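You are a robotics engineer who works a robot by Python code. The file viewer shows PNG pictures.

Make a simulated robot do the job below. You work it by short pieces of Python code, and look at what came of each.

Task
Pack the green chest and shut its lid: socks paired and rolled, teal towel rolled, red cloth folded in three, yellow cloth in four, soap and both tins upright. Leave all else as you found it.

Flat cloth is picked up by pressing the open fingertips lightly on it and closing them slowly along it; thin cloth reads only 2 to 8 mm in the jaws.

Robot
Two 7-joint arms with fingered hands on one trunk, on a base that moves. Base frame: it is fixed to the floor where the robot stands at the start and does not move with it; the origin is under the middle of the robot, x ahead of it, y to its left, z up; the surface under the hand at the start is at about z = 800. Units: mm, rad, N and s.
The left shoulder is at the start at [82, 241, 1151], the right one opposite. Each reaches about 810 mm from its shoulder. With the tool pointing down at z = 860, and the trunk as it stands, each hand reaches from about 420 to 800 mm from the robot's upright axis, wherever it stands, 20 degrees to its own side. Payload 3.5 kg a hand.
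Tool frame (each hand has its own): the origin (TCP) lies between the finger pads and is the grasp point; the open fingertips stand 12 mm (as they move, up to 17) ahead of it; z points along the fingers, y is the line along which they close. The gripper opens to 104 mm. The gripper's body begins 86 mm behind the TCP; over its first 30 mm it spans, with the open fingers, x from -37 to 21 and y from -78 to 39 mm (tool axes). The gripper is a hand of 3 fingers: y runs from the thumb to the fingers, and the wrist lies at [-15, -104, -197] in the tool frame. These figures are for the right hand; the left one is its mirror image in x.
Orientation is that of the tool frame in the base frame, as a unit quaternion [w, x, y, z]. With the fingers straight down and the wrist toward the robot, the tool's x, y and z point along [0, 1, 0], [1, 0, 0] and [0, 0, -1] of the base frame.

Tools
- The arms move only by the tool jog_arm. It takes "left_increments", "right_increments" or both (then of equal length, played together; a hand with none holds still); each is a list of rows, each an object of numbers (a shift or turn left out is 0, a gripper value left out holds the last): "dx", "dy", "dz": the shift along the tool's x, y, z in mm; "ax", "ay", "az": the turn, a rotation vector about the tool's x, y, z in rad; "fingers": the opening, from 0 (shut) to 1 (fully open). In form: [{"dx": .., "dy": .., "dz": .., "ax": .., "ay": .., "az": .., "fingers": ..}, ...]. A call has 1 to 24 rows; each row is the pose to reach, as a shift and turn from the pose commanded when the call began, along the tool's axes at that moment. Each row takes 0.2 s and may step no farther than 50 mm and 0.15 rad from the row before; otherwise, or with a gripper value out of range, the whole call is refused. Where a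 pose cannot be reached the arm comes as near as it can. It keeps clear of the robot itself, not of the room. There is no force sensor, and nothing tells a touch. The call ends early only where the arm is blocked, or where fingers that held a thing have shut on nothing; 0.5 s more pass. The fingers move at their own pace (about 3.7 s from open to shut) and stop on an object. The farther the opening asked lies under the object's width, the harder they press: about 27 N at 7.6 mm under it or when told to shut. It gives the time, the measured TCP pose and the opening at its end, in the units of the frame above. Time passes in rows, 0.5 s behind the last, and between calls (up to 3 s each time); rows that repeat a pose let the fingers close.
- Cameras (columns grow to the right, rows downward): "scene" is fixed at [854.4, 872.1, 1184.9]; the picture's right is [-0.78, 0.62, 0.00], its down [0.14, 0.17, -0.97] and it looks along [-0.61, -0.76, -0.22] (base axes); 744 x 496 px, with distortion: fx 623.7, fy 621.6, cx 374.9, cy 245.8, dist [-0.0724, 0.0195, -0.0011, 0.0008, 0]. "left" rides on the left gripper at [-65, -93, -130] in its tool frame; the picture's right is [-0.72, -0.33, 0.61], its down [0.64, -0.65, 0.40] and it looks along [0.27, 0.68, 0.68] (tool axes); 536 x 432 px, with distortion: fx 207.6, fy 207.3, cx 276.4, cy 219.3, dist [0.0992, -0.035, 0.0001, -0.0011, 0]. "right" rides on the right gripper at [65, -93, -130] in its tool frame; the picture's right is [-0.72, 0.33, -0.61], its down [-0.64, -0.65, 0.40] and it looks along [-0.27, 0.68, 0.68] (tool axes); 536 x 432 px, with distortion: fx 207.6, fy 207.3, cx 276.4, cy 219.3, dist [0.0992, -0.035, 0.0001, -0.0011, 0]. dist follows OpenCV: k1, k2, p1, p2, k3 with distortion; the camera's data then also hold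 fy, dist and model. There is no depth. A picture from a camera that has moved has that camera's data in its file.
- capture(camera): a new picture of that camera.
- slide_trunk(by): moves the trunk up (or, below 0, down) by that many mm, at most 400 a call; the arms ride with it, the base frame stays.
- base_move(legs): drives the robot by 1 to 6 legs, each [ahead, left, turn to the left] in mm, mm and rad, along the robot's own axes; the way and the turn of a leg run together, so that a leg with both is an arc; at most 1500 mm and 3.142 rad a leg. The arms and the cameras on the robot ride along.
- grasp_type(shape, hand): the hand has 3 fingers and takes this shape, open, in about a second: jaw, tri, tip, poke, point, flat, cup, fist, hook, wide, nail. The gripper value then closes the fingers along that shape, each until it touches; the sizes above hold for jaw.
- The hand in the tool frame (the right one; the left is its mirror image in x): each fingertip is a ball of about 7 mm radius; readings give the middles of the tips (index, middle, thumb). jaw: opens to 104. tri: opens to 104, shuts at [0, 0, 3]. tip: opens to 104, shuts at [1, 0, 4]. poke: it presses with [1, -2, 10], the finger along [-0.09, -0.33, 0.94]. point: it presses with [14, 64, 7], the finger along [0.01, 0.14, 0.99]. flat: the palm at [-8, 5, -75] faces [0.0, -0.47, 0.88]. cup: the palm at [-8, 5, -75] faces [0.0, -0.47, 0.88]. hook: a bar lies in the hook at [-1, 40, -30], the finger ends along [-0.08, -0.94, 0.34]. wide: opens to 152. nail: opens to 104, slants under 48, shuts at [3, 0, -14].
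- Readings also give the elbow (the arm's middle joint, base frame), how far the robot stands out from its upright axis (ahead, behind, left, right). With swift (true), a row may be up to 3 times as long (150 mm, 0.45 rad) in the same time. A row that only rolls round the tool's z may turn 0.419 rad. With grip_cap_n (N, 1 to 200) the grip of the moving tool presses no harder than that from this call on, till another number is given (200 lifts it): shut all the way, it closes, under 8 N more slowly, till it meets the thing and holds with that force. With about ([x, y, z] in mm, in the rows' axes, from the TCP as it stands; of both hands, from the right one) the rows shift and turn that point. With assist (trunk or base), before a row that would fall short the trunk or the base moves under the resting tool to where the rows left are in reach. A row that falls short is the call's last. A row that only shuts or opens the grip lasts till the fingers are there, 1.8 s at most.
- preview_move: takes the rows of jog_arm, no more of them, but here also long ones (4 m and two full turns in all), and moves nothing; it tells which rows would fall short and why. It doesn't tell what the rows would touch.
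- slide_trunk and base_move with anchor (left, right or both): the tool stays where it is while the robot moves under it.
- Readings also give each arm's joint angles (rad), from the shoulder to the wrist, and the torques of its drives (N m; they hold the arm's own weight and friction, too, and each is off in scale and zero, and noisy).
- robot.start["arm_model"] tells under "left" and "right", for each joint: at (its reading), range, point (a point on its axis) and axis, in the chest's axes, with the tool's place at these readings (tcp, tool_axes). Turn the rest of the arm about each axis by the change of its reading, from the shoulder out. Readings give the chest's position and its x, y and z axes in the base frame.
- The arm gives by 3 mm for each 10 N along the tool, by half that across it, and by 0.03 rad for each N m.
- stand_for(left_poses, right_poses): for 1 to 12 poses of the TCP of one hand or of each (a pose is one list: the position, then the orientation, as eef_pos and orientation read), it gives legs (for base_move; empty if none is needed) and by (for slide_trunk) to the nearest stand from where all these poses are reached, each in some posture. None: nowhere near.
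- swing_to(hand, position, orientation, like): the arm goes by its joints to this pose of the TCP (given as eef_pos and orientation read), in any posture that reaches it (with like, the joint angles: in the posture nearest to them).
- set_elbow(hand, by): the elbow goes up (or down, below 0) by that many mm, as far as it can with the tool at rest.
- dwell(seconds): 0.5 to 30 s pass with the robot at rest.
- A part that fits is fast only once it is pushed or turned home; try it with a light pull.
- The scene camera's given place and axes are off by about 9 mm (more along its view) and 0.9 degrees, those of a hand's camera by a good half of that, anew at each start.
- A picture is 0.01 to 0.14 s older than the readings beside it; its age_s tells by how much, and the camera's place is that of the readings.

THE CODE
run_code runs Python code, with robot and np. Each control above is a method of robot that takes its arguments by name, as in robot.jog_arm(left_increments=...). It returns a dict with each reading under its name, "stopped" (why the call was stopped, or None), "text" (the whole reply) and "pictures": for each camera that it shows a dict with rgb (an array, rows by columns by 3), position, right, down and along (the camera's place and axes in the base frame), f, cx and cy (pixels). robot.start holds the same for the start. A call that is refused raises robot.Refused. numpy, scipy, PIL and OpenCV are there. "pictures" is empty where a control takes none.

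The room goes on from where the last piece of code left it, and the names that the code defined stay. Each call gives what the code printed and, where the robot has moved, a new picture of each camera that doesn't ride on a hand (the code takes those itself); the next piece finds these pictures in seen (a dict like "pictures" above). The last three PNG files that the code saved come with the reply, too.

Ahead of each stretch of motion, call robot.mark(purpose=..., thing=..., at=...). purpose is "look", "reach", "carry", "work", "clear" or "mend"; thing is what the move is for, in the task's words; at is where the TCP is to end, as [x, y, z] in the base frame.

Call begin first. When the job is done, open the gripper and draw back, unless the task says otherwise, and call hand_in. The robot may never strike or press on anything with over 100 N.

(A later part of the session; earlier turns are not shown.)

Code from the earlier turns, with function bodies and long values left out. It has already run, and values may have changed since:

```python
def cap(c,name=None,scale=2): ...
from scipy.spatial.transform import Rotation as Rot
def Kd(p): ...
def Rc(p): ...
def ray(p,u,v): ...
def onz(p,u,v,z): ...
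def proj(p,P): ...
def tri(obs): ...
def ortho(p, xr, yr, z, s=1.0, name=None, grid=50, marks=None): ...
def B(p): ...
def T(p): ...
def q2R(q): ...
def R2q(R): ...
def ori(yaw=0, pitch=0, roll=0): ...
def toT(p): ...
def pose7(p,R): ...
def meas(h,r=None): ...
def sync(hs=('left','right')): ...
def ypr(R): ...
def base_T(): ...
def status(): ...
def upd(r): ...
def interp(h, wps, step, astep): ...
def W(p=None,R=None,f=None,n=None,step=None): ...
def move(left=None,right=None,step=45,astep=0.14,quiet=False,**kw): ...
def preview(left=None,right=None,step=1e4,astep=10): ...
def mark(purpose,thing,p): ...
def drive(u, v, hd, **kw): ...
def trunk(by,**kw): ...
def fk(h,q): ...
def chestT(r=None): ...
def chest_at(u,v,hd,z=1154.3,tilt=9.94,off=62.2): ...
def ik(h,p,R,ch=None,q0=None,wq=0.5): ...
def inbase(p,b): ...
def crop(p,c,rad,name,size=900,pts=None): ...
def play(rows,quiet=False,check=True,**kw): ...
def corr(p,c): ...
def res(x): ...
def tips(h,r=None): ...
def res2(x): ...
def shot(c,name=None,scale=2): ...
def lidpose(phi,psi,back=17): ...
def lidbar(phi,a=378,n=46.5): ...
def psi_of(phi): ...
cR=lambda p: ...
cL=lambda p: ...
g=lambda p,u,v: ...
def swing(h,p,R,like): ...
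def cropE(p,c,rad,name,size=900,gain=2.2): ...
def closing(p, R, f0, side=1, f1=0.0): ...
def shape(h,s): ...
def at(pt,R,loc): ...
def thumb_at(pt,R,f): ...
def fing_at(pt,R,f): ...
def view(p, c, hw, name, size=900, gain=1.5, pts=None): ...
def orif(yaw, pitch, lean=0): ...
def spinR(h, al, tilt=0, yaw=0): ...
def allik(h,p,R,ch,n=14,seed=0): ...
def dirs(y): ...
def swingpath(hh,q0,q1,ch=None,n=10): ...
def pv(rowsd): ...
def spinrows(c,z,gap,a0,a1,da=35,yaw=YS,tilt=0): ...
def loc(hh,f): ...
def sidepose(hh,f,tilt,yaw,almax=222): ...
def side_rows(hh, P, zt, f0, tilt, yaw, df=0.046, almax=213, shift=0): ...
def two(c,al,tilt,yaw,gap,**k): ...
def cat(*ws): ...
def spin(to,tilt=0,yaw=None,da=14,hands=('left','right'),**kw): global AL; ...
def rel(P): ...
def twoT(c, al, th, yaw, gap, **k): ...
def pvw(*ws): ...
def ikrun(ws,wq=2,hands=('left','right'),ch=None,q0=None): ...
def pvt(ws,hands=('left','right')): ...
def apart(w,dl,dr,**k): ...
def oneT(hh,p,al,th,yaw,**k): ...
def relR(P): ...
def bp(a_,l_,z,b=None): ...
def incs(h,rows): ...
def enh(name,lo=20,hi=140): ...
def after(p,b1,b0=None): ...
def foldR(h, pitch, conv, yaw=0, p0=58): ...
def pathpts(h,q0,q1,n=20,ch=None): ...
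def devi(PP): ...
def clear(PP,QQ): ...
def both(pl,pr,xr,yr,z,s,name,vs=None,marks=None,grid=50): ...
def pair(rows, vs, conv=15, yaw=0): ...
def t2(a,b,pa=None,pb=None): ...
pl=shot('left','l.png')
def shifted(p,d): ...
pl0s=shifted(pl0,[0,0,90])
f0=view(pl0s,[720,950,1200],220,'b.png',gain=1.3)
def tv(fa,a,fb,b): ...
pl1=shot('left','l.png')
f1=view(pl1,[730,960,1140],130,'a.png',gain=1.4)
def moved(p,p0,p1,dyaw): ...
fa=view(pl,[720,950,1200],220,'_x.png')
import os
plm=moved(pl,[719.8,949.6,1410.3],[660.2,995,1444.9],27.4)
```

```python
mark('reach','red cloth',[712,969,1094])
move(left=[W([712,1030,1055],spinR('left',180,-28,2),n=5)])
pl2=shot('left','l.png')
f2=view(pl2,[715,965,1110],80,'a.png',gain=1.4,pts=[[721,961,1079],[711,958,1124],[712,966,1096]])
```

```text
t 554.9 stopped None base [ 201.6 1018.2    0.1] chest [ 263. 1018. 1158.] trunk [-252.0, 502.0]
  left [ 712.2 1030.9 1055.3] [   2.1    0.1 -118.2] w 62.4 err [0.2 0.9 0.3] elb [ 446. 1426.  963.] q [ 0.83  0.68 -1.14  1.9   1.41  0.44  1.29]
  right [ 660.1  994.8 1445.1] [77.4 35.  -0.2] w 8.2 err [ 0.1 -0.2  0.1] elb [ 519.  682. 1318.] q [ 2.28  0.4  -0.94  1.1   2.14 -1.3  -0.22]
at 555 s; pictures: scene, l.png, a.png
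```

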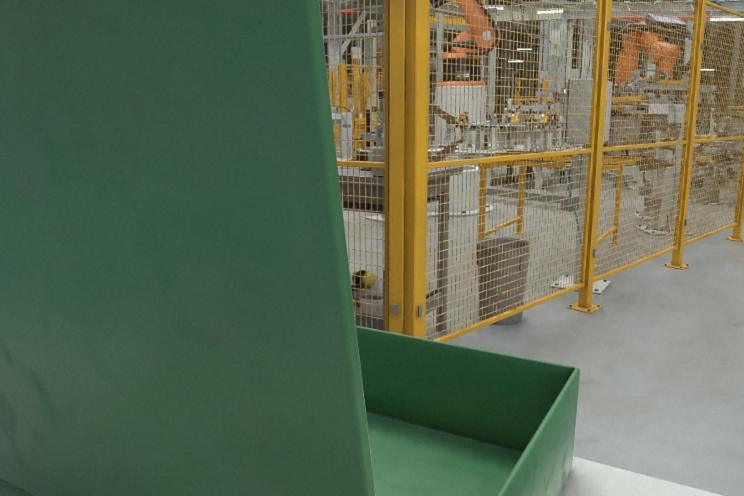

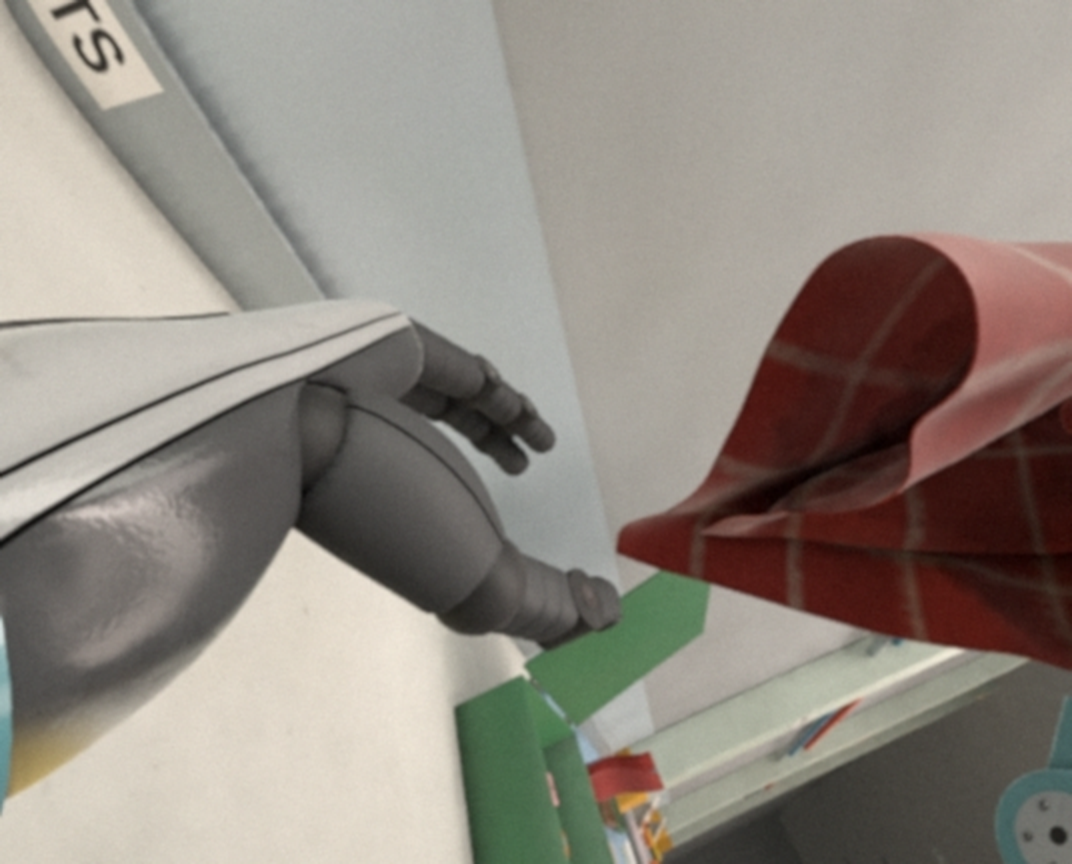

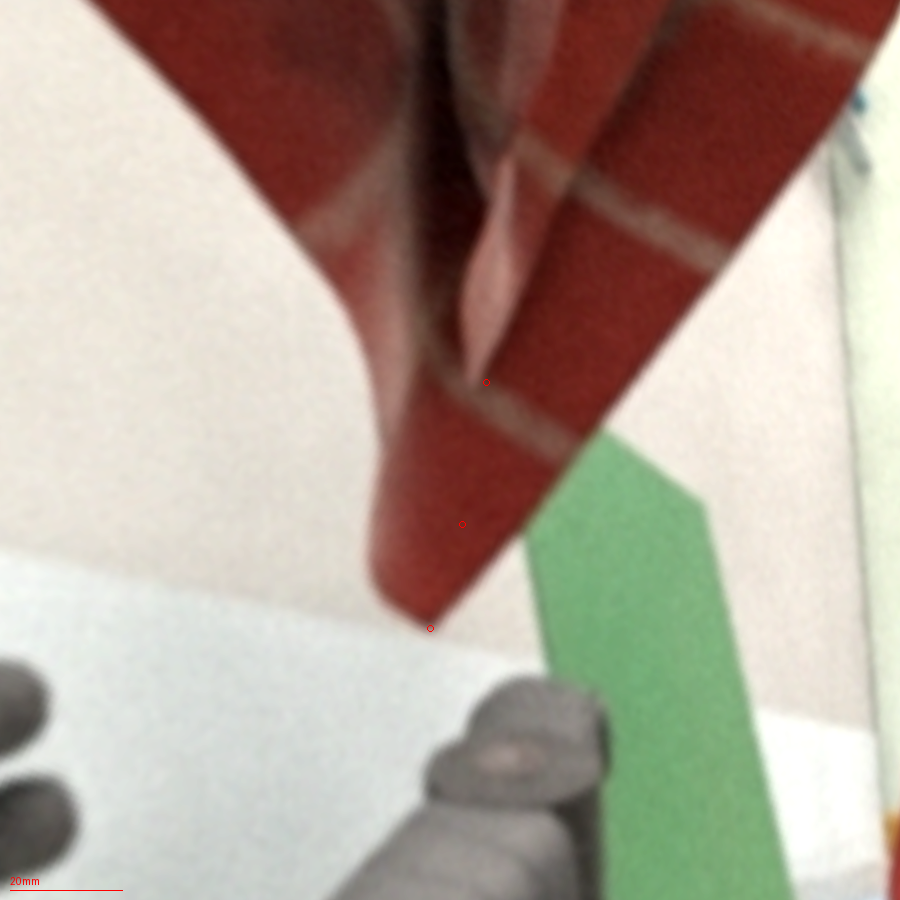

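```python
move(left=[W([713,969,1098],f=0.55,n=5),W(f=0.0,n=11),W(n=1)],grip_cap_n=10)
pl=shot('left','l.png')
f2=view(pl,[715,965,1110],80,'a.png',gain=1.4)
print(tips('left').round())
```

```text
t 561.2 stopped None base [ 201.6 1018.2    0.1] chest [ 263. 1017. 1158.] trunk [-252.0, 502.0]
  left [ 713.2  970.1 1097.8] [   2.2   -0.  -118.2] w 0.0 err [ 0.2  1.1 -0.2] elb [ 473. 1377.  951.] q [ 0.87  0.49 -1.09  1.92  1.89  0.36  0.75]
  right [ 660.2  994.7 1445. ] [77.4 35.1 -0.2] w 8.2 err [ 0.2 -0.3 -0. ] elb [ 519.  681. 1317.] q [ 2.28  0.4  -0.94  1.1   2.14 -1.3  -0.22]
[[ 717.  968. 1105.]
 [ 715.  962. 1089.]
 [ 705.  966. 1098.]]
at 561 s; pictures: scene, l.png, a.png
```

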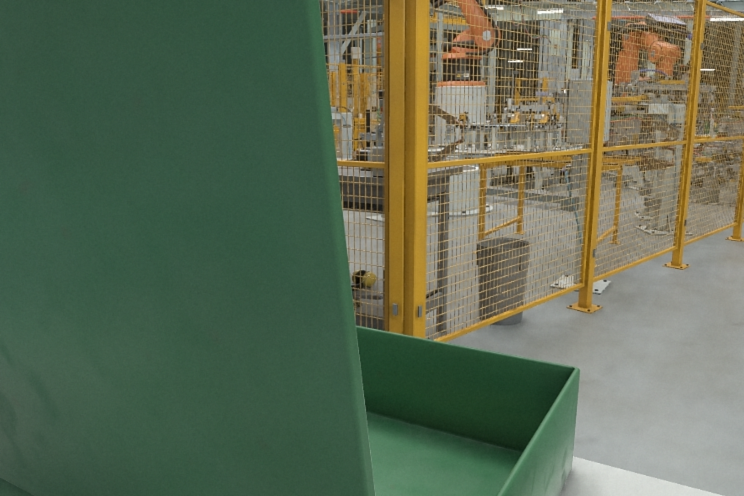

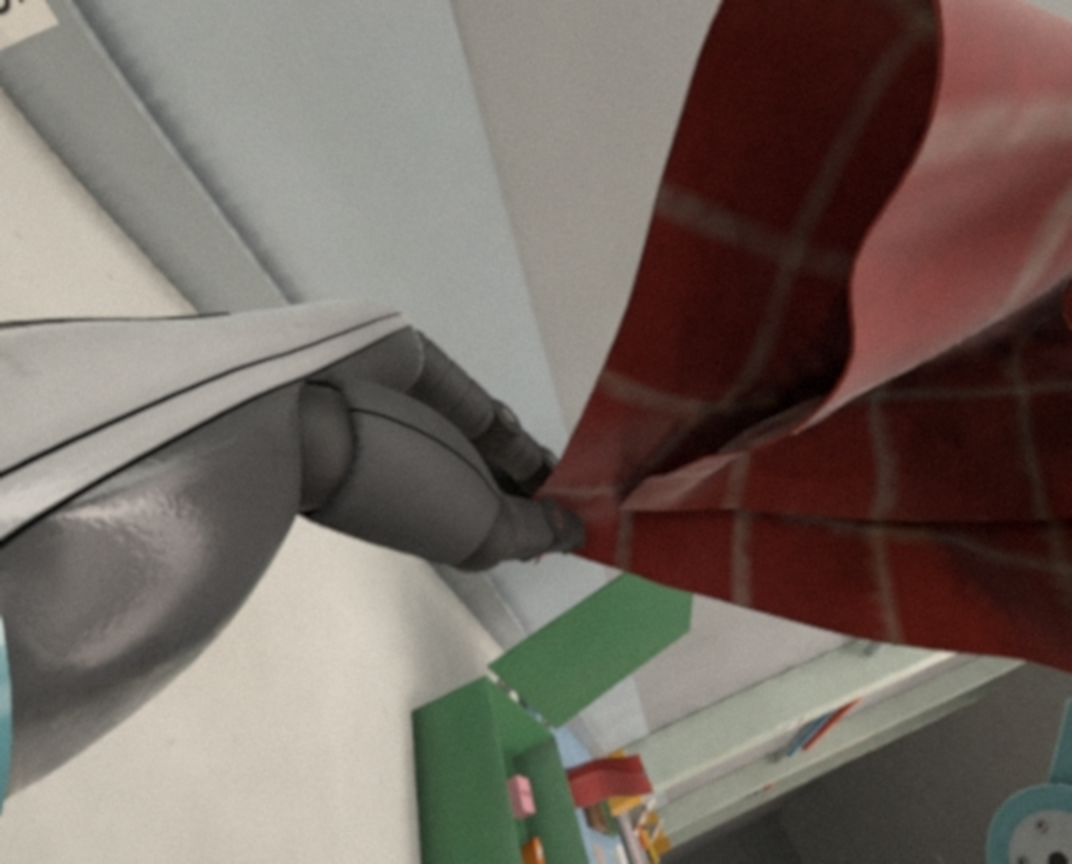

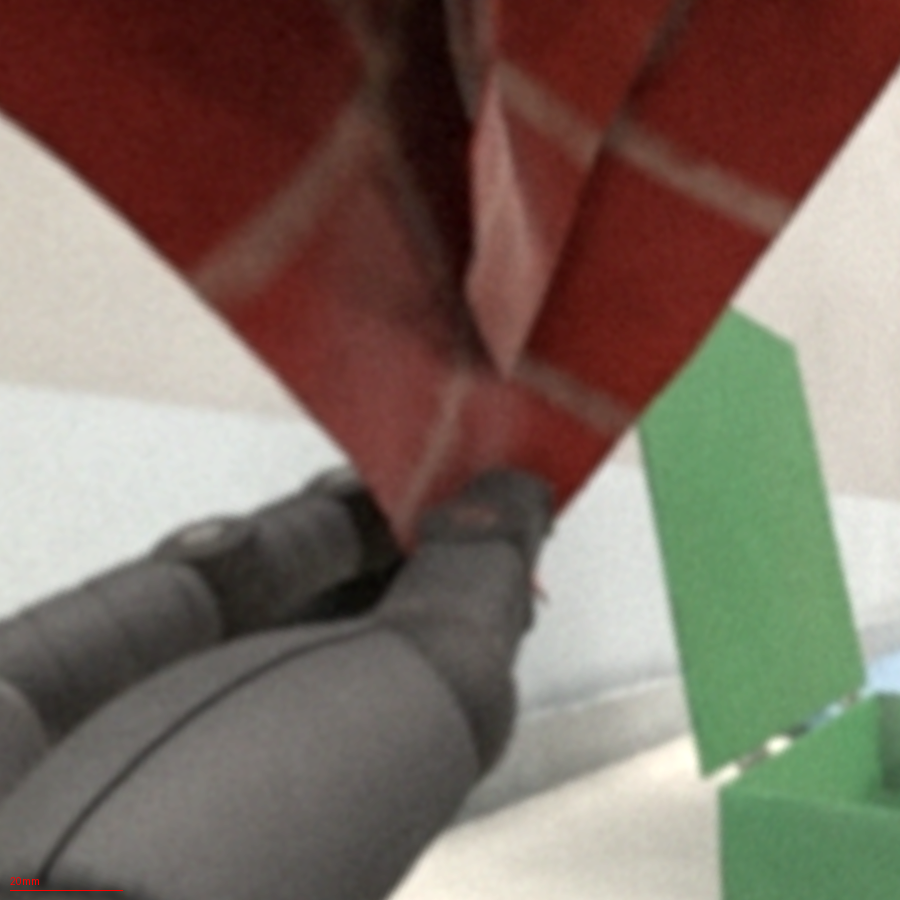

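```python
Lw=[W([720,1075,1180],spinR('left',180,5,2),n=7),W([720,1090,1270],spinR('left',185,40,-5),n=6),W([710,1070,1350],ori(-15,28,-18),n=7)]
Rw=[W([660,880,1370],ori(66,35,0),n=7),W([660,850,1250],ori(58,35,0),n=6),W([680,860,1140],ori(55,35,0),n=7)]
ikrun([{'left':a,'right':b} for a,b in zip(Lw,Rw)])
mark('carry','red cloth',[710,1070,1350])
move(left=Lw,right=Rw)
pl=shot('left','l.png');pr=shot('right','r.png')
```

```text
left [ 2.25  0.99 -2.07  2.15  2.72  0.23  0.58] 0.2 elb [ 453. 1496. 1232.] wr [ 609. 1269. 1182.] cam [ 623. 1196. 1256.]
left [ 2.81  0.72 -2.27  1.76  2.58 -0.52  0.74] 0.0 elb [ 416. 1441. 1357.] wr [ 632. 1265. 1378.] cam [ 628. 1162. 1397.]
left [ 2.95  0.59 -2.07  1.74  1.88 -0.7   1.01] 0.1 elb [ 391. 1404. 1397.] wr [ 558. 1189. 1463.] cam [ 560. 1088. 1433.]
right [ 2.11  0.84 -0.92  1.57  2.11 -1.21 -0.11] 0.0 elb [ 479.  567. 1249.] wr [ 593.  692. 1472.] cam [ 539.  769. 1423.]
right [ 1.86  1.18 -0.99  2.    2.03 -0.91 -0.07] 0.0 elb [ 415.  507. 1186.] wr [ 568.  674. 1352.] cam [ 525.  757. 1303.]
right [ 1.64  1.28 -1.13  2.17  1.82 -0.61 -0.07] 0.0 elb [ 395.  496. 1155.] wr [ 578.  689. 1242.] cam [ 540.  774. 1193.]
t 565.7 stopped None base [ 201.6 1018.2    0.1] chest [ 263. 1017. 1157.] trunk [-252.0, 502.0]
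  left [ 710.1 1070.9 1350.4] [-14.8  28.2 -18. ] w 0.0 err [0.1 0.9 0.4] elb [ 402. 1410. 1387.] q [ 2.88  0.62 -1.97  1.74  1.81 -0.77  1.04]
  right [ 680.2  859.8 1140. ] [55.  35.   0.1] w 8.2 err [ 0.2 -0.2 -0. ] elb [ 395.  495. 1154.] q [ 1.63  1.27 -1.12  2.17  1.82 -0.62 -0.08]
at 566 s; pictures: scene, l.png, r.png
```

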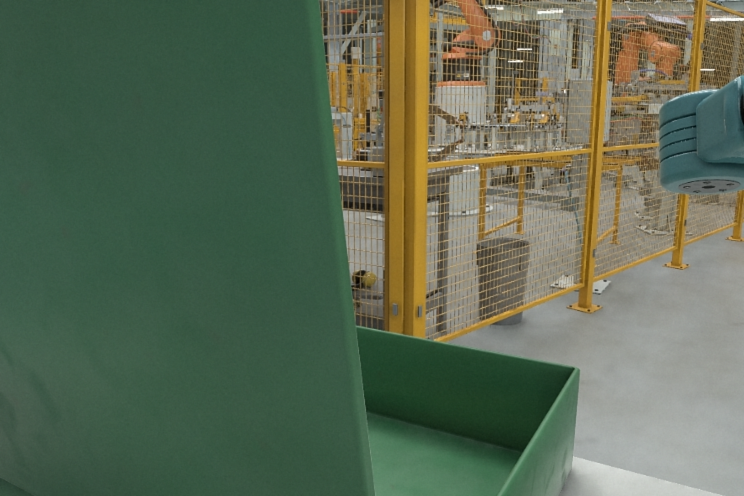

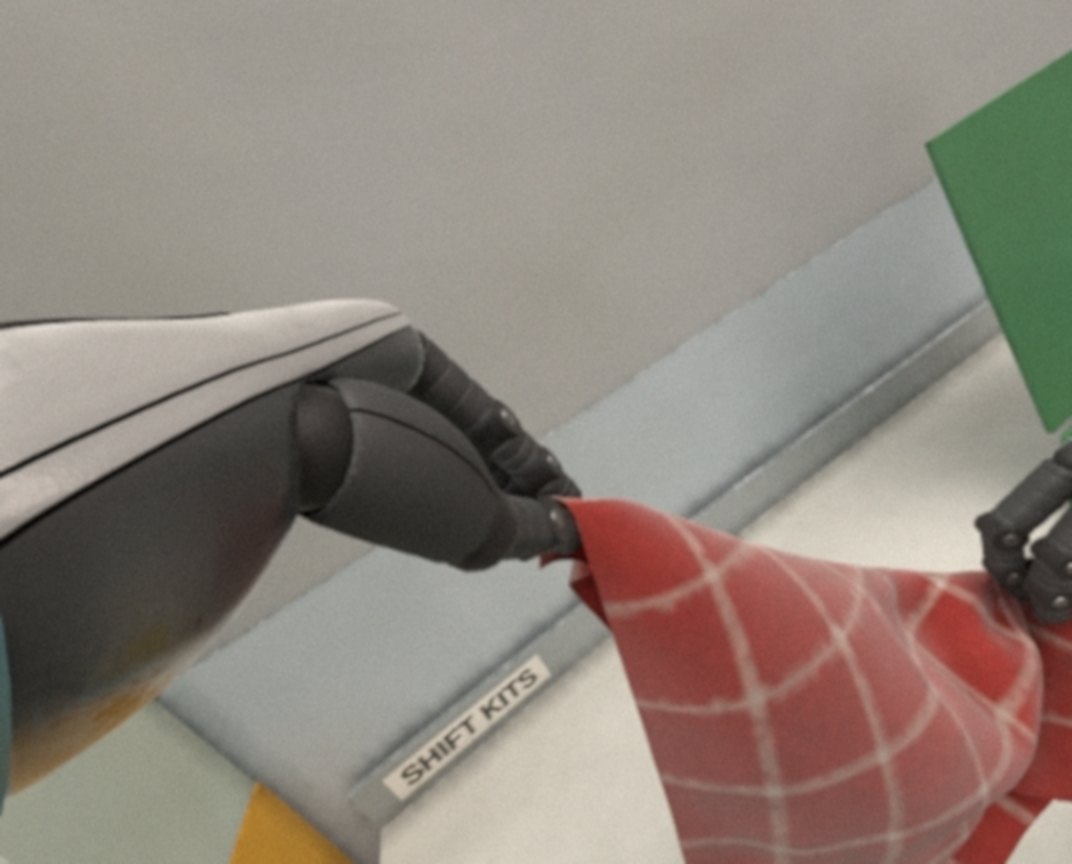

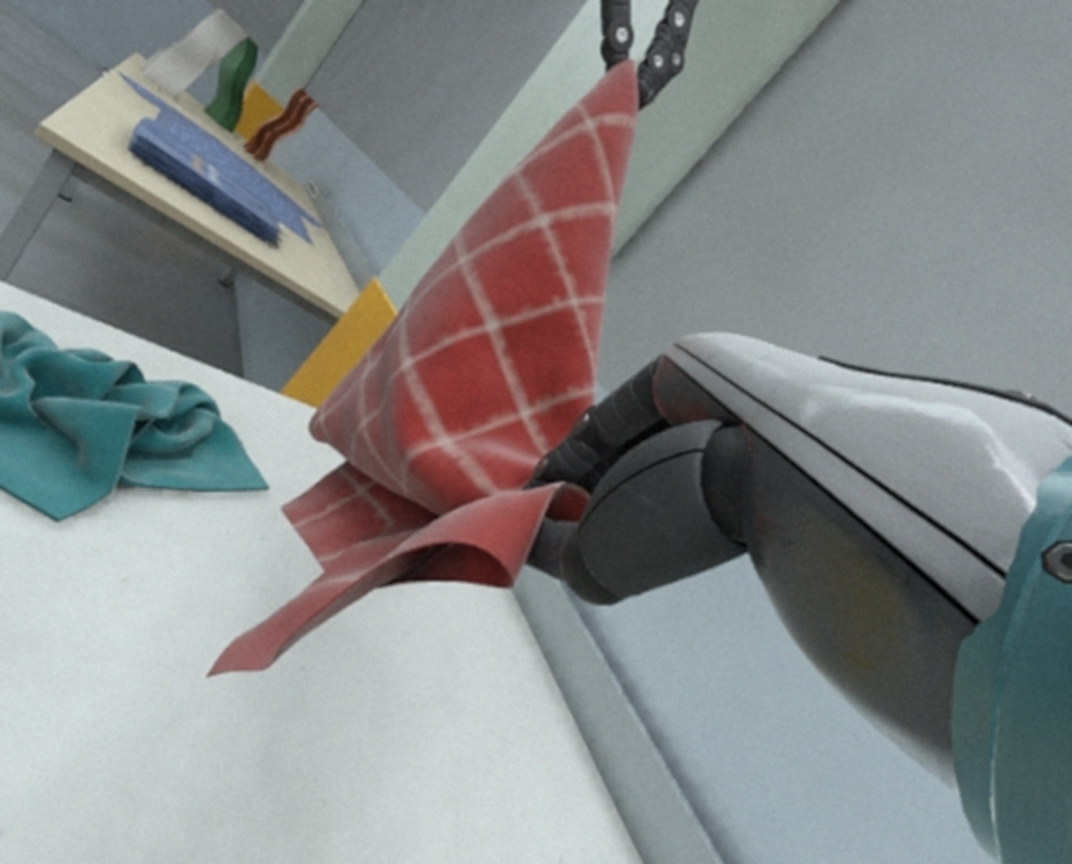

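```python
mark('clear','red cloth',[665,830,1090])
move(right=[W([685,885,1110],f=0.12,n=3),W([685,885,1105],f=0.45,n=5),W([660,830,1090],ori(55,40,0),f=0.6,n=4)])
upd(robot.dwell(seconds=2.0))
pl=shot('left','l.png');pr=shot('right','r.png')
f1=view(pr,[715,1065,1120],270,'a.png',gain=1.4)
```

```text
t 569.9 stopped None base [ 201.6 1018.2    0.1] chest [ 263. 1018. 1157.] trunk [-252.0, 502.0]
  left [ 710.1 1071.  1350.3] [-14.7  28.1 -18. ] w 0.0 err [0.1 1.  0.3] elb [ 403. 1411. 1387.] q [ 2.88  0.62 -1.97  1.74  1.81 -0.76  1.04]
  right [ 660.2  829.7 1090.5] [54.9 39.9  0. ] w 59.7 err [ 0.2 -0.3  0.5] elb [ 336.  478. 1147.] q [ 1.37  1.48 -1.1   2.26  2.12 -0.37 -0.53]
at 572 s; pictures: scene, l.png, r.png, a.png
```

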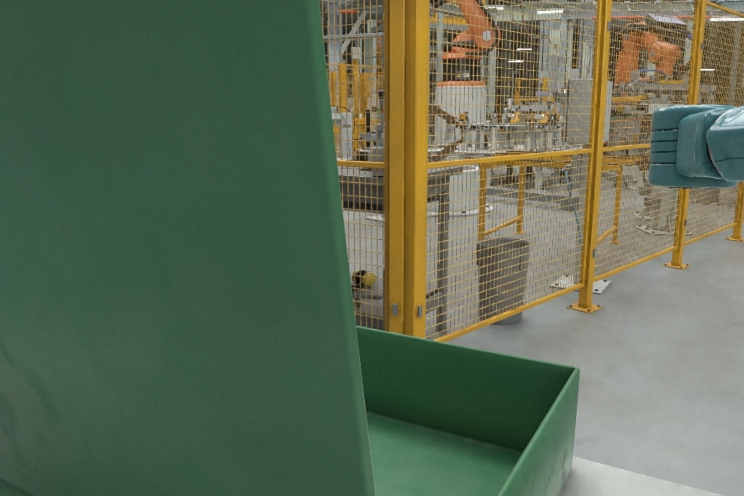

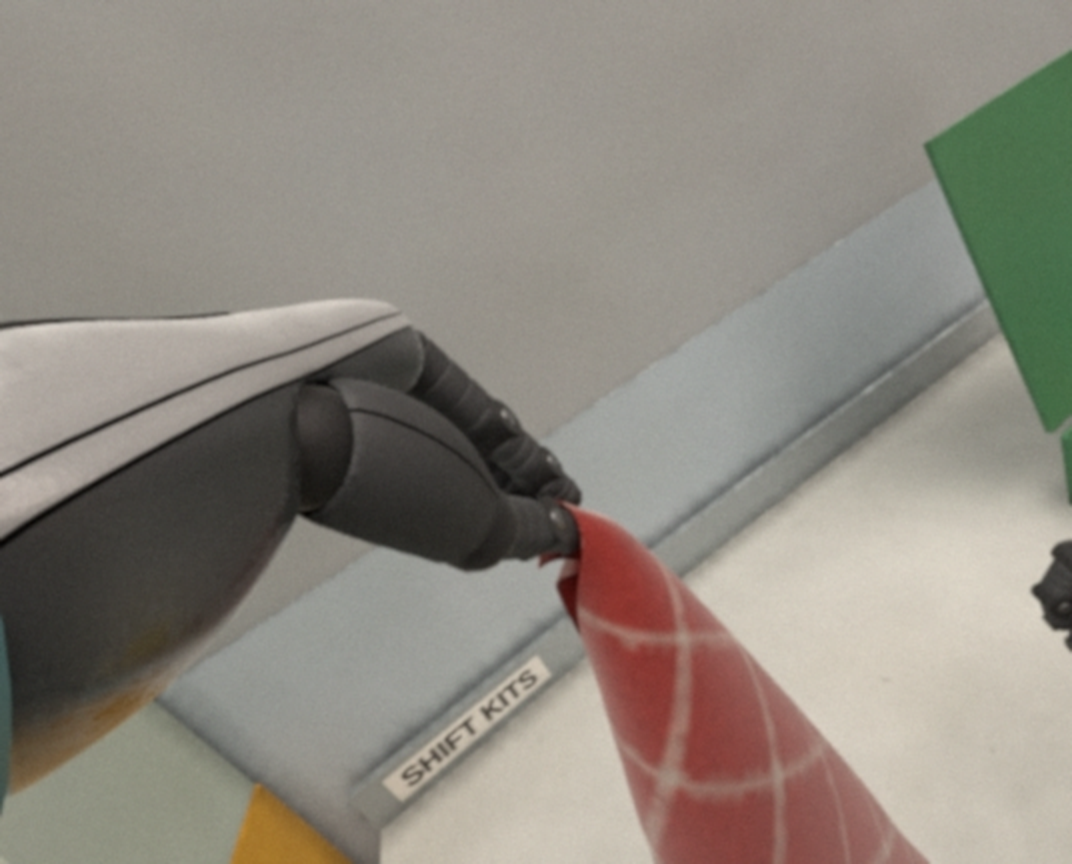

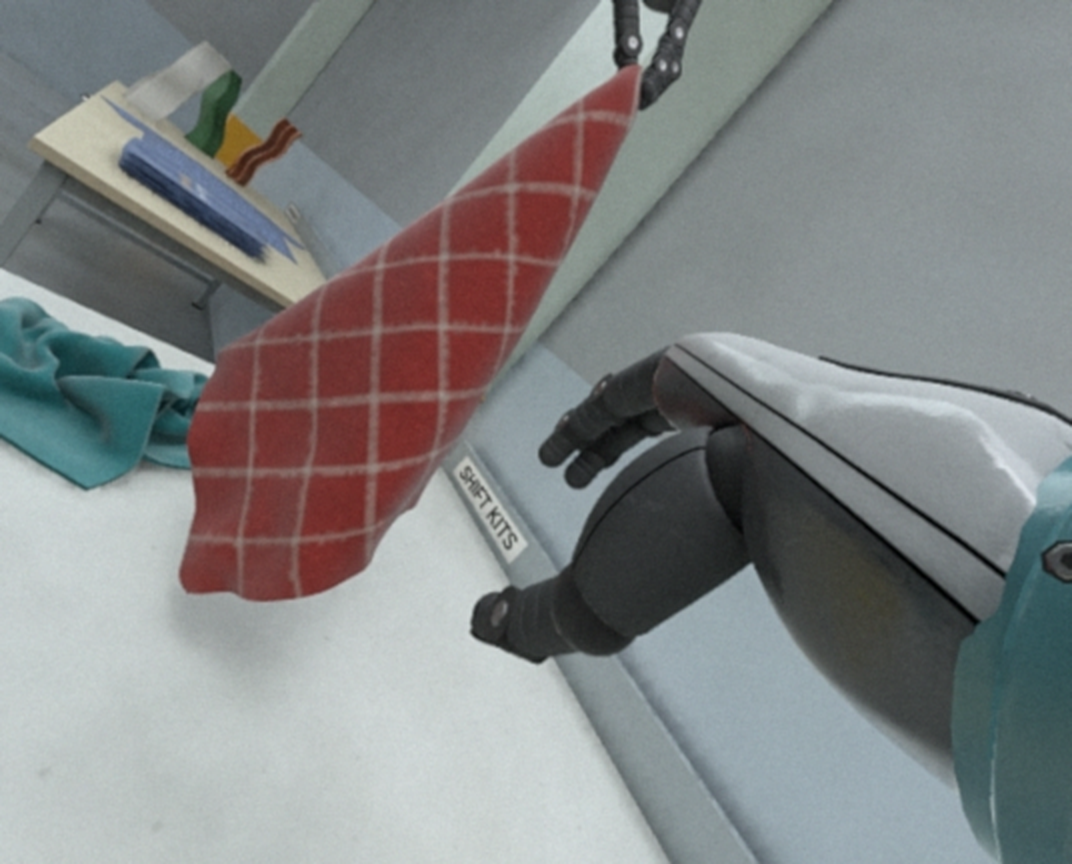

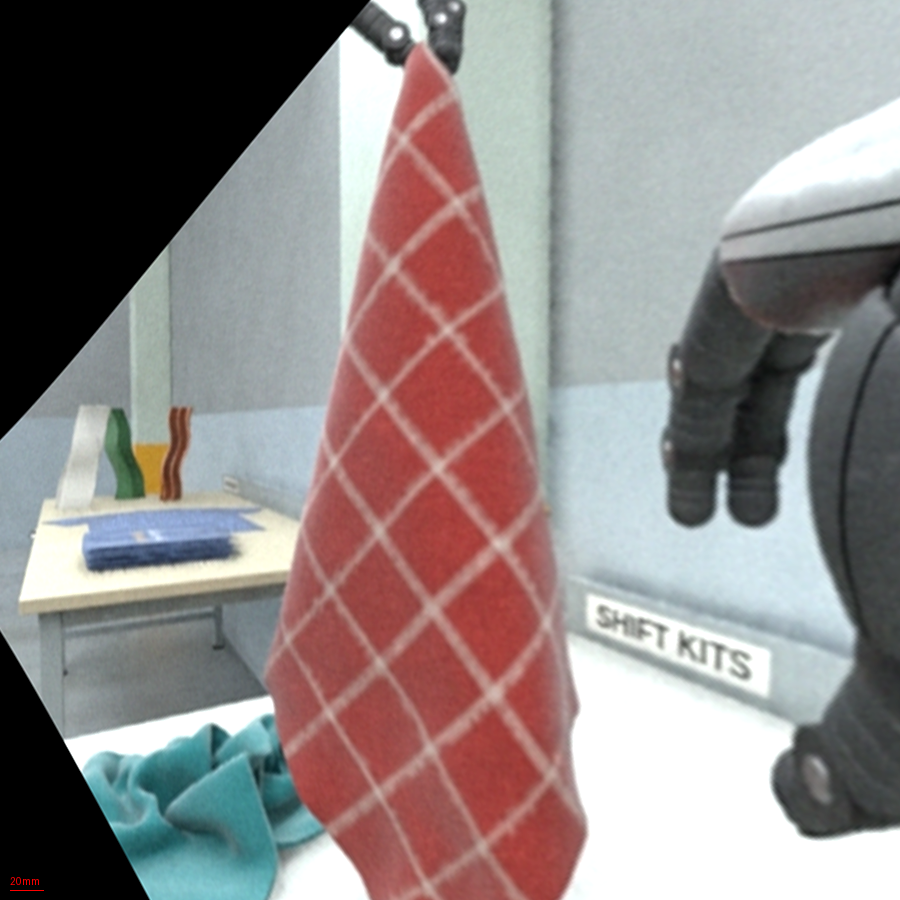

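```python
Lw=[W([650,1050,1370],ori(-62,30,-18),n=7),W([590,1030,1380],ori(-110,32,-18),n=7)]
Rw=[W([700,800,1080],ori(75,42,0),n=7),W([720,800,1070],ori(95,42,5),n=7)]
ws=[{'left':a,'right':b} for a,b in zip(Lw,Rw)];ikrun(ws);print(pvt(ws))
```

```text
left [ 2.35  0.65 -1.35  1.44  2.43 -1.03 -0.04] 0.1 elb [ 491. 1418. 1306.] wr [ 631. 1246. 1476.] cam [ 559. 1174. 1448.]
left [ 2.19  0.21 -1.07  0.83  2.78 -1.71 -0.57] 0.1 elb [ 548. 1296. 1296.] wr [ 724. 1179. 1480.] cam [ 623. 1183. 1453.]
right [ 1.22  1.21 -0.9   1.73  2.6  -0.95 -1.17] 0.1 elb [ 401.  502. 1106.] wr [ 660.  594. 1157.] cam [ 597.  666. 1114.]
right [ 1.41  0.83 -0.98  1.13  2.6  -1.58 -1.3 ] 0.1 elb [ 496.  569. 1098.] wr [ 770.  595. 1145.] cam [ 681.  636. 1108.]
every row is in reach
at 575 s; pictures: scene
```

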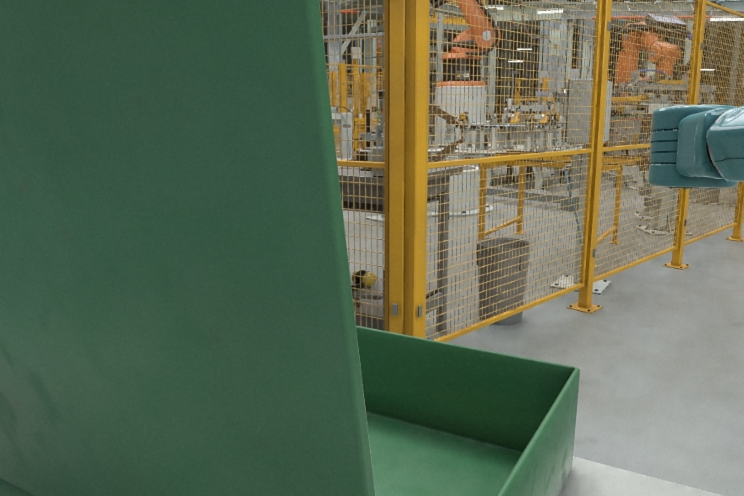

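```python
Rw=[W([690,830,1070],spinR('right',190,25,-10),n=9),W([690,840,1050],spinR('right',180,5,15),n=6)]
ws=[{'left':a,'right':b} for a,b in zip(Lw,Rw)];ikrun(ws,hands=('right',))
mark('carry','red cloth',[590,1030,1380])
move(left=Lw,right=Rw)
upd(robot.dwell(seconds=2.0))
pl=shot('left','l.png');pr=shot('right','r.png')
f1=view(pr,[590,1030,1100],270,'a.png',gain=1.4)
```

```text
right [ 1.05  1.44 -0.96  2.25  1.29 -0.25  1.34] 0.4 elb [ 341.  481. 1127.] wr [ 558.  657. 1124.] cam [ 572.  752. 1168.]
right [ 1.61  1.25 -1.75  1.81  0.16  0.63  2.7 ] 0.1 elb [ 402.  499. 1133.] wr [ 640.  622. 1052.] cam [ 632.  696. 1126.]
t 579.3 stopped None base [ 201.6 1018.2    0.1] chest [ 263. 1017. 1158.] trunk [-252.0, 502.0]
  left [ 589.6 1031.  1379.9] [-109.9   32.   -17.9] w 0.0 err [-0.4  1.  -0.1] elb [ 559. 1281. 1278.] q [ 2.1   0.15 -0.79  0.84  2.54 -1.76 -0.46]
  right [ 690.2  839.4 1050.3] [14.9  0.  85.1] w 59.7 err [ 0.2 -0.6  0.3] elb [ 384.  509. 1055.] q [ 0.83  1.15 -0.76  1.81  2.67 -0.68  0.07]
at 582 s; pictures: scene, l.png, r.png, a.png
```

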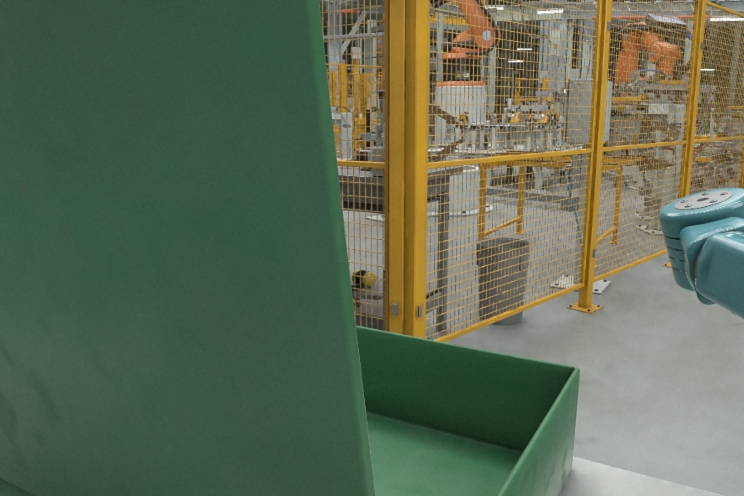

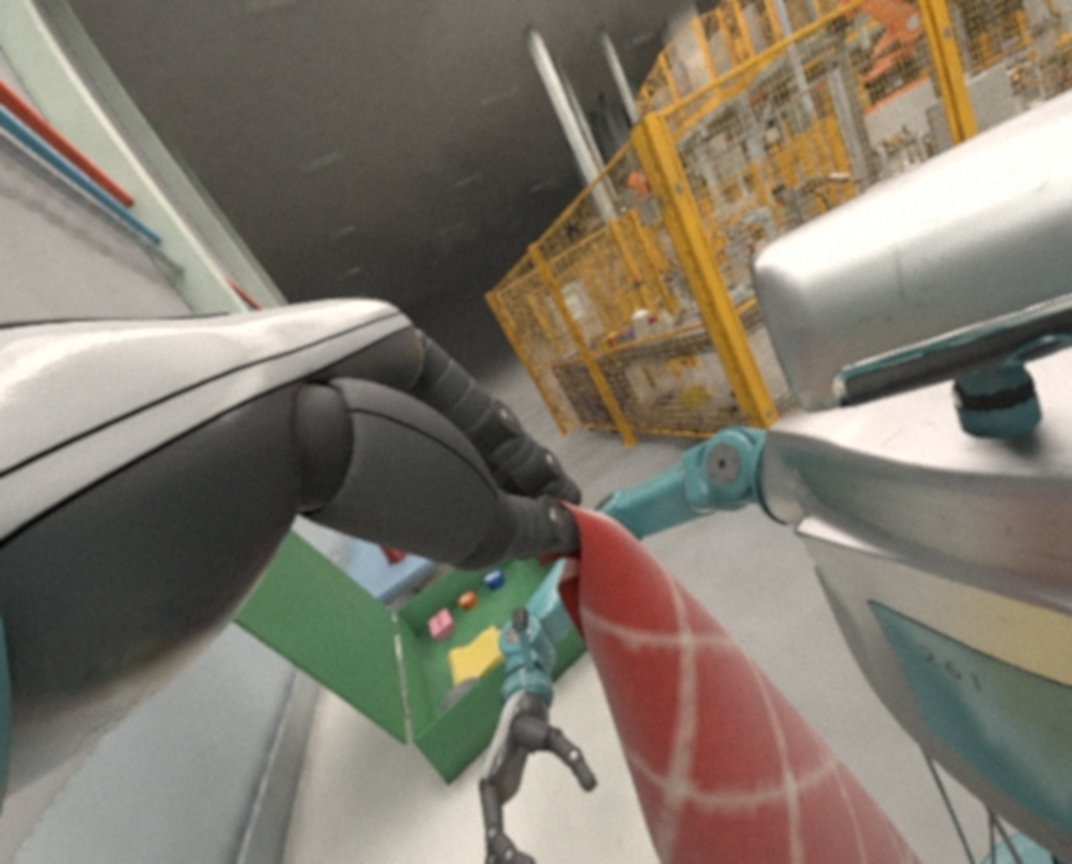

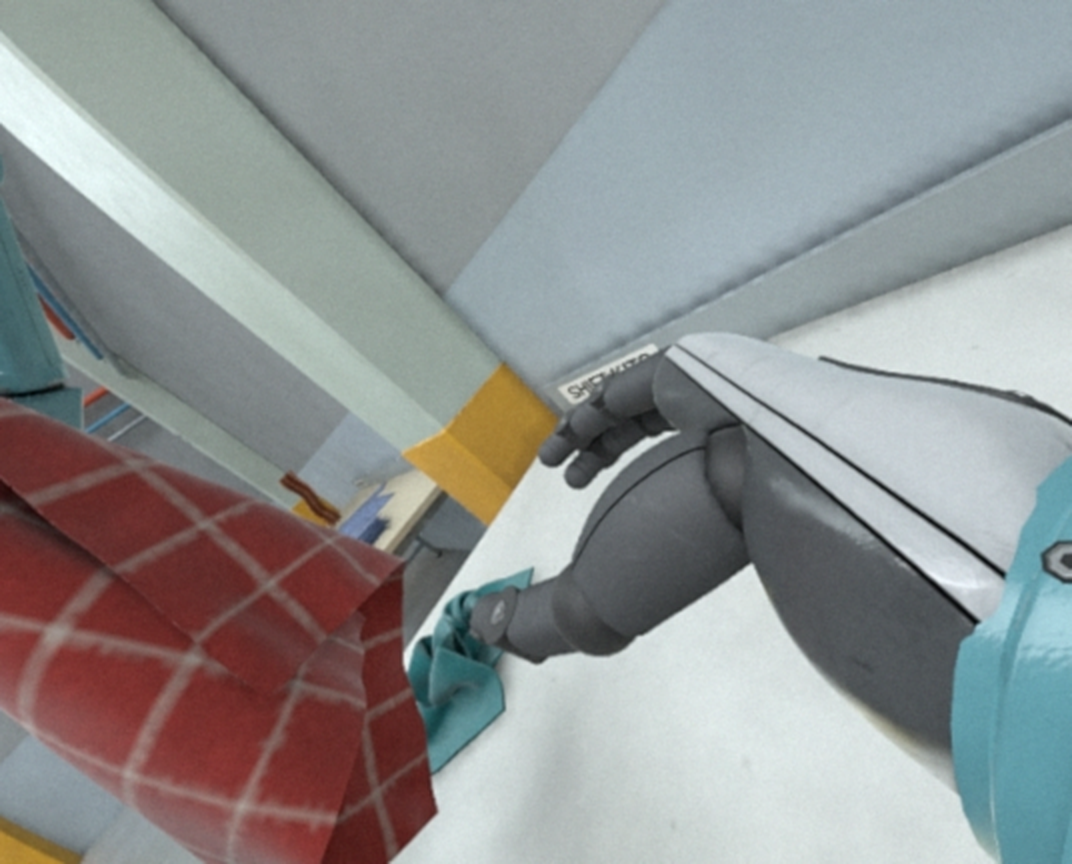

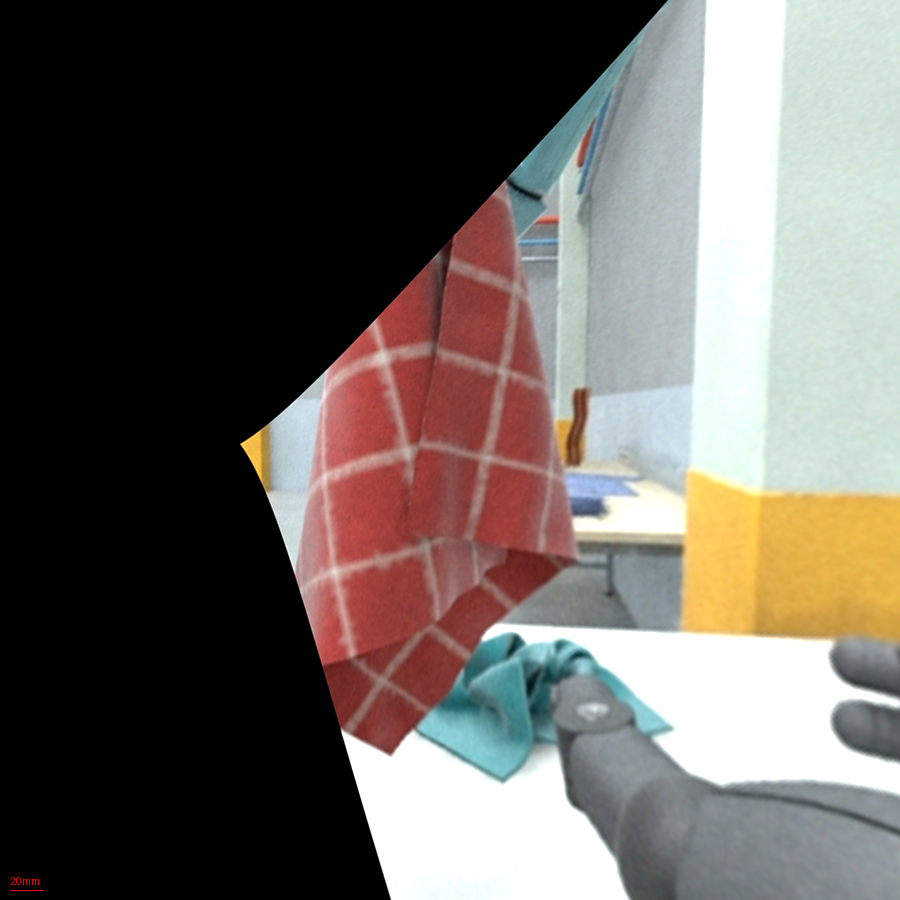

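```python
pr0=pr;fa=f1
mark('carry','red cloth',[640,1040,1380])
move(left=[W([640,1040,1380],ori(-62,28,18),n=12)],right=[W([660,850,1050],spinR('right',180,5,0),n=8)])
upd(robot.dwell(seconds=2.0))
pl=shot('left','l.png');pr=shot('right','r.png')
f1=view(pr,[640,1040,1100],220,'a.png',gain=1.4)
```

```text
t 584.5 stopped None base [ 201.6 1018.2    0.1] chest [ 263. 1017. 1158.] trunk [-252.0, 502.0]
  left [ 639.3 1040.7 1380.5] [-61.7  28.3  17.9] w 0.0 err [-0.7  0.7  0.5] elb [ 488. 1399. 1328.] q [ 2.4   0.57 -1.12  1.72  1.66 -1.21  0.35]
  right [ 659.8  849.7 1049.9] [ 0.  -0.2 84.9] w 59.7 err [-0.2 -0.3 -0.1] elb [ 328.  491. 1066.] q [ 0.38  1.29 -0.44  2.19  2.51 -0.22  0.22]
at 587 s; pictures: scene, l.png, r.png, a.png
```

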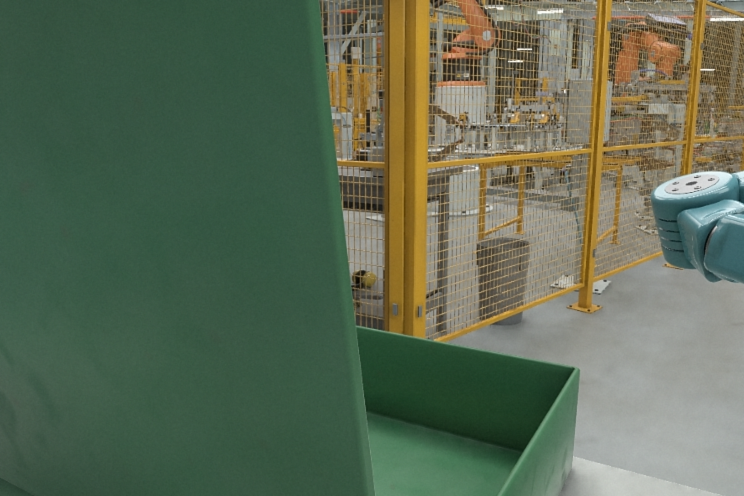

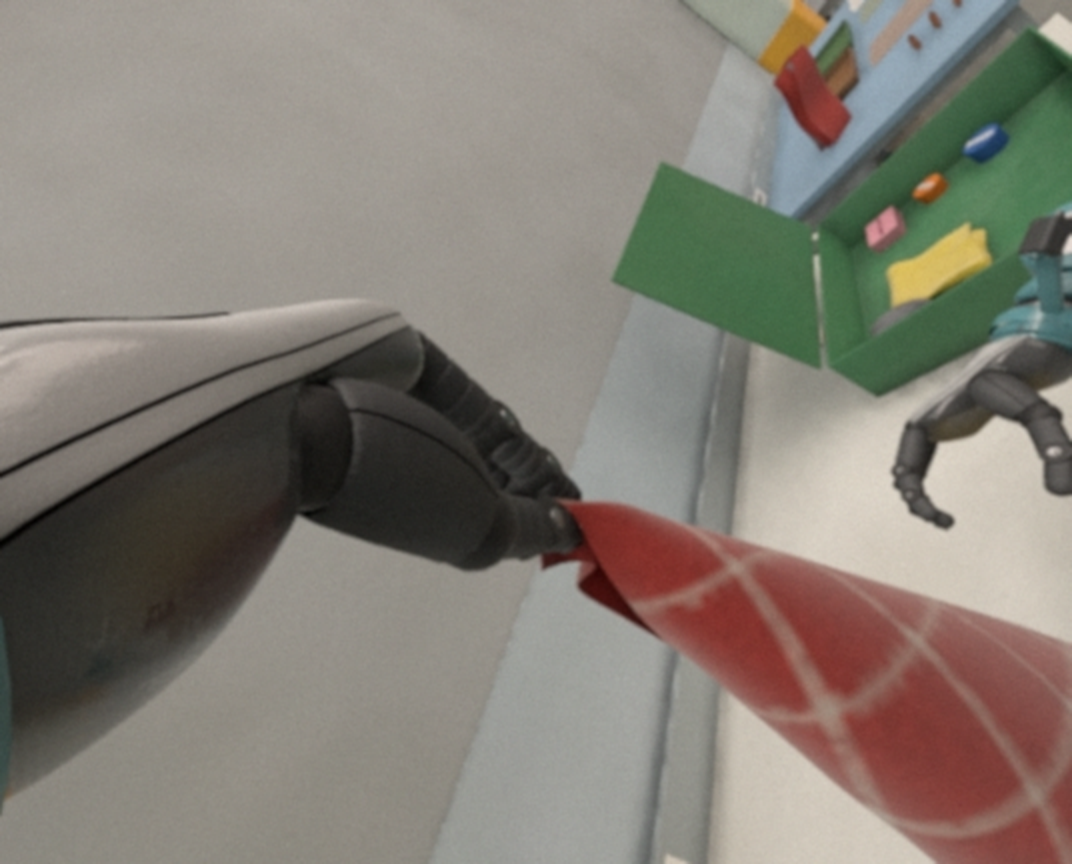

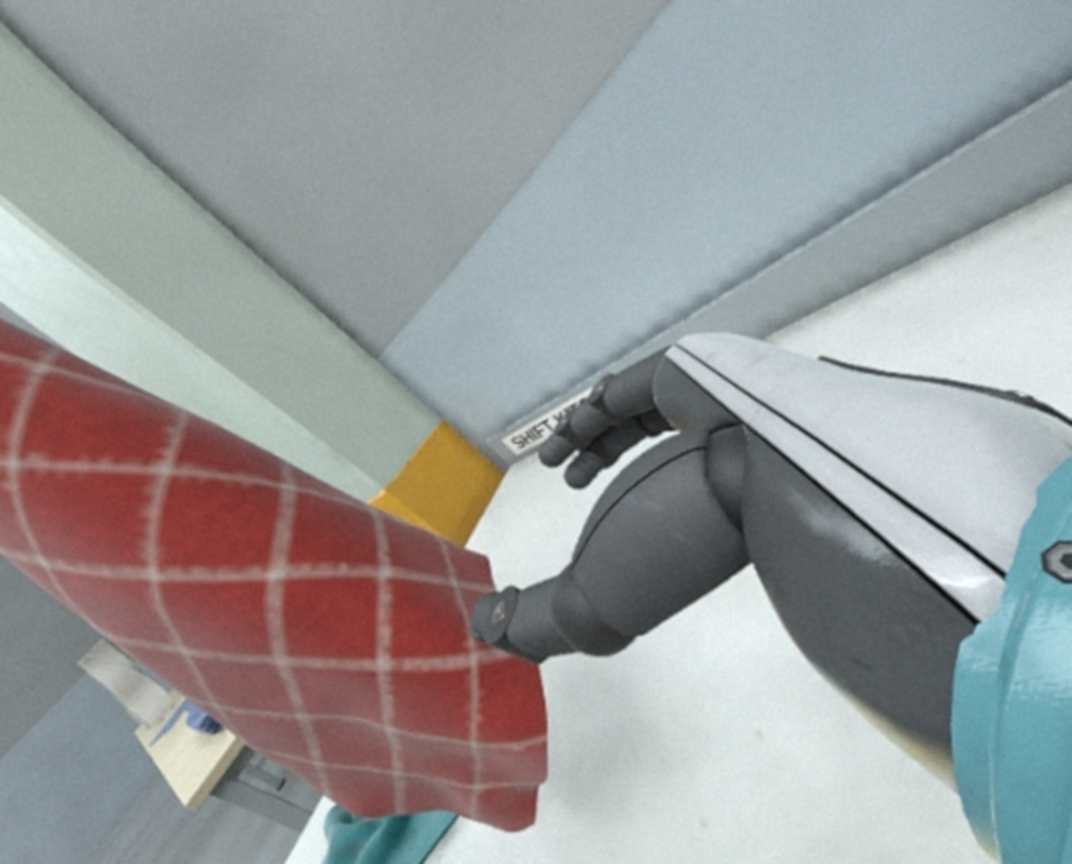

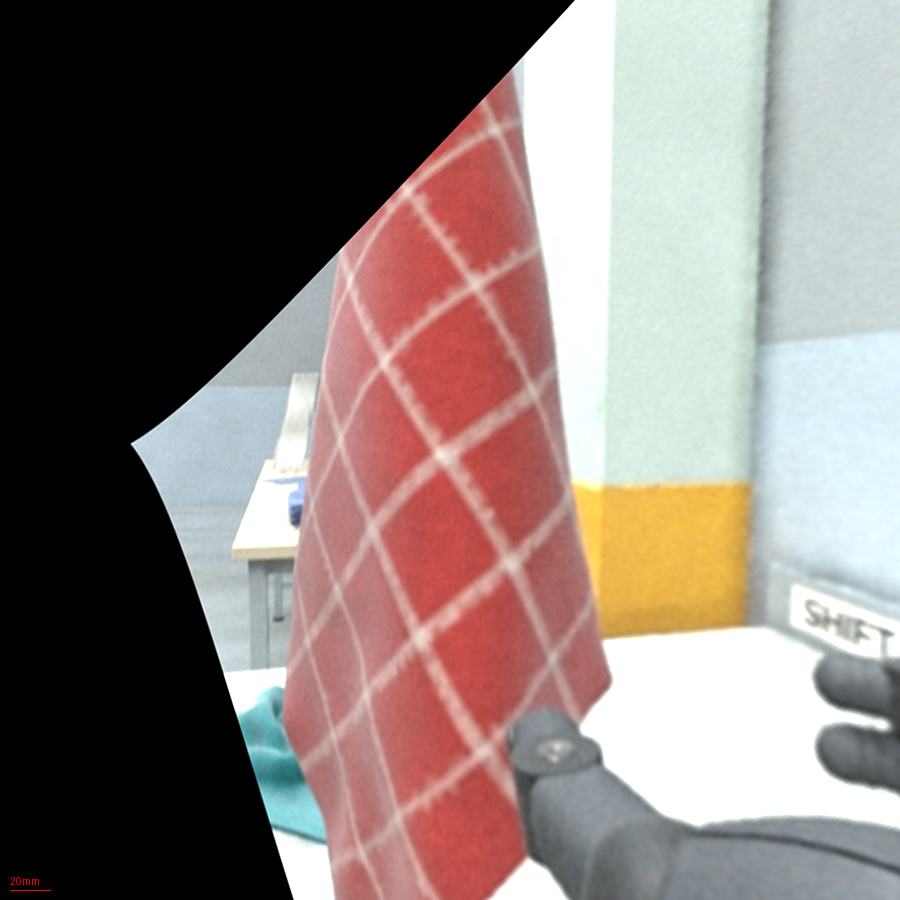

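```python
pr1=pr
mark('carry','red cloth',[620,1040,1380])
move(left=[W([620,1040,1380],ori(-98,28,16),n=9)])
upd(robot.dwell(seconds=1.5))
pl=shot('left','l.png');pr=shot('right','r.png')
f1=view(pr,[650,1020,1100],180,'a.png',gain=1.5)
```

```text
t 589.3 stopped None base [ 201.6 1018.2    0.1] chest [ 263. 1018. 1159.] trunk [-252.0, 502.0]
  left [ 619.6 1040.8 1380.2] [-97.9  28.1  16.2] w 0.0 err [-0.4  0.8  0.2] elb [ 529. 1381. 1281.] q [ 2.14  0.5  -0.88  1.44  2.15 -1.29 -0.4 ]
  right [ 659.9  849.9 1049.8] [ 0.  -0.2 84.9] w 59.7 err [-0.1 -0.1 -0.2] elb [ 327.  491. 1066.] q [ 0.38  1.28 -0.44  2.19  2.51 -0.22  0.22]
at 591 s; pictures: scene, l.png, r.png, a.png
```

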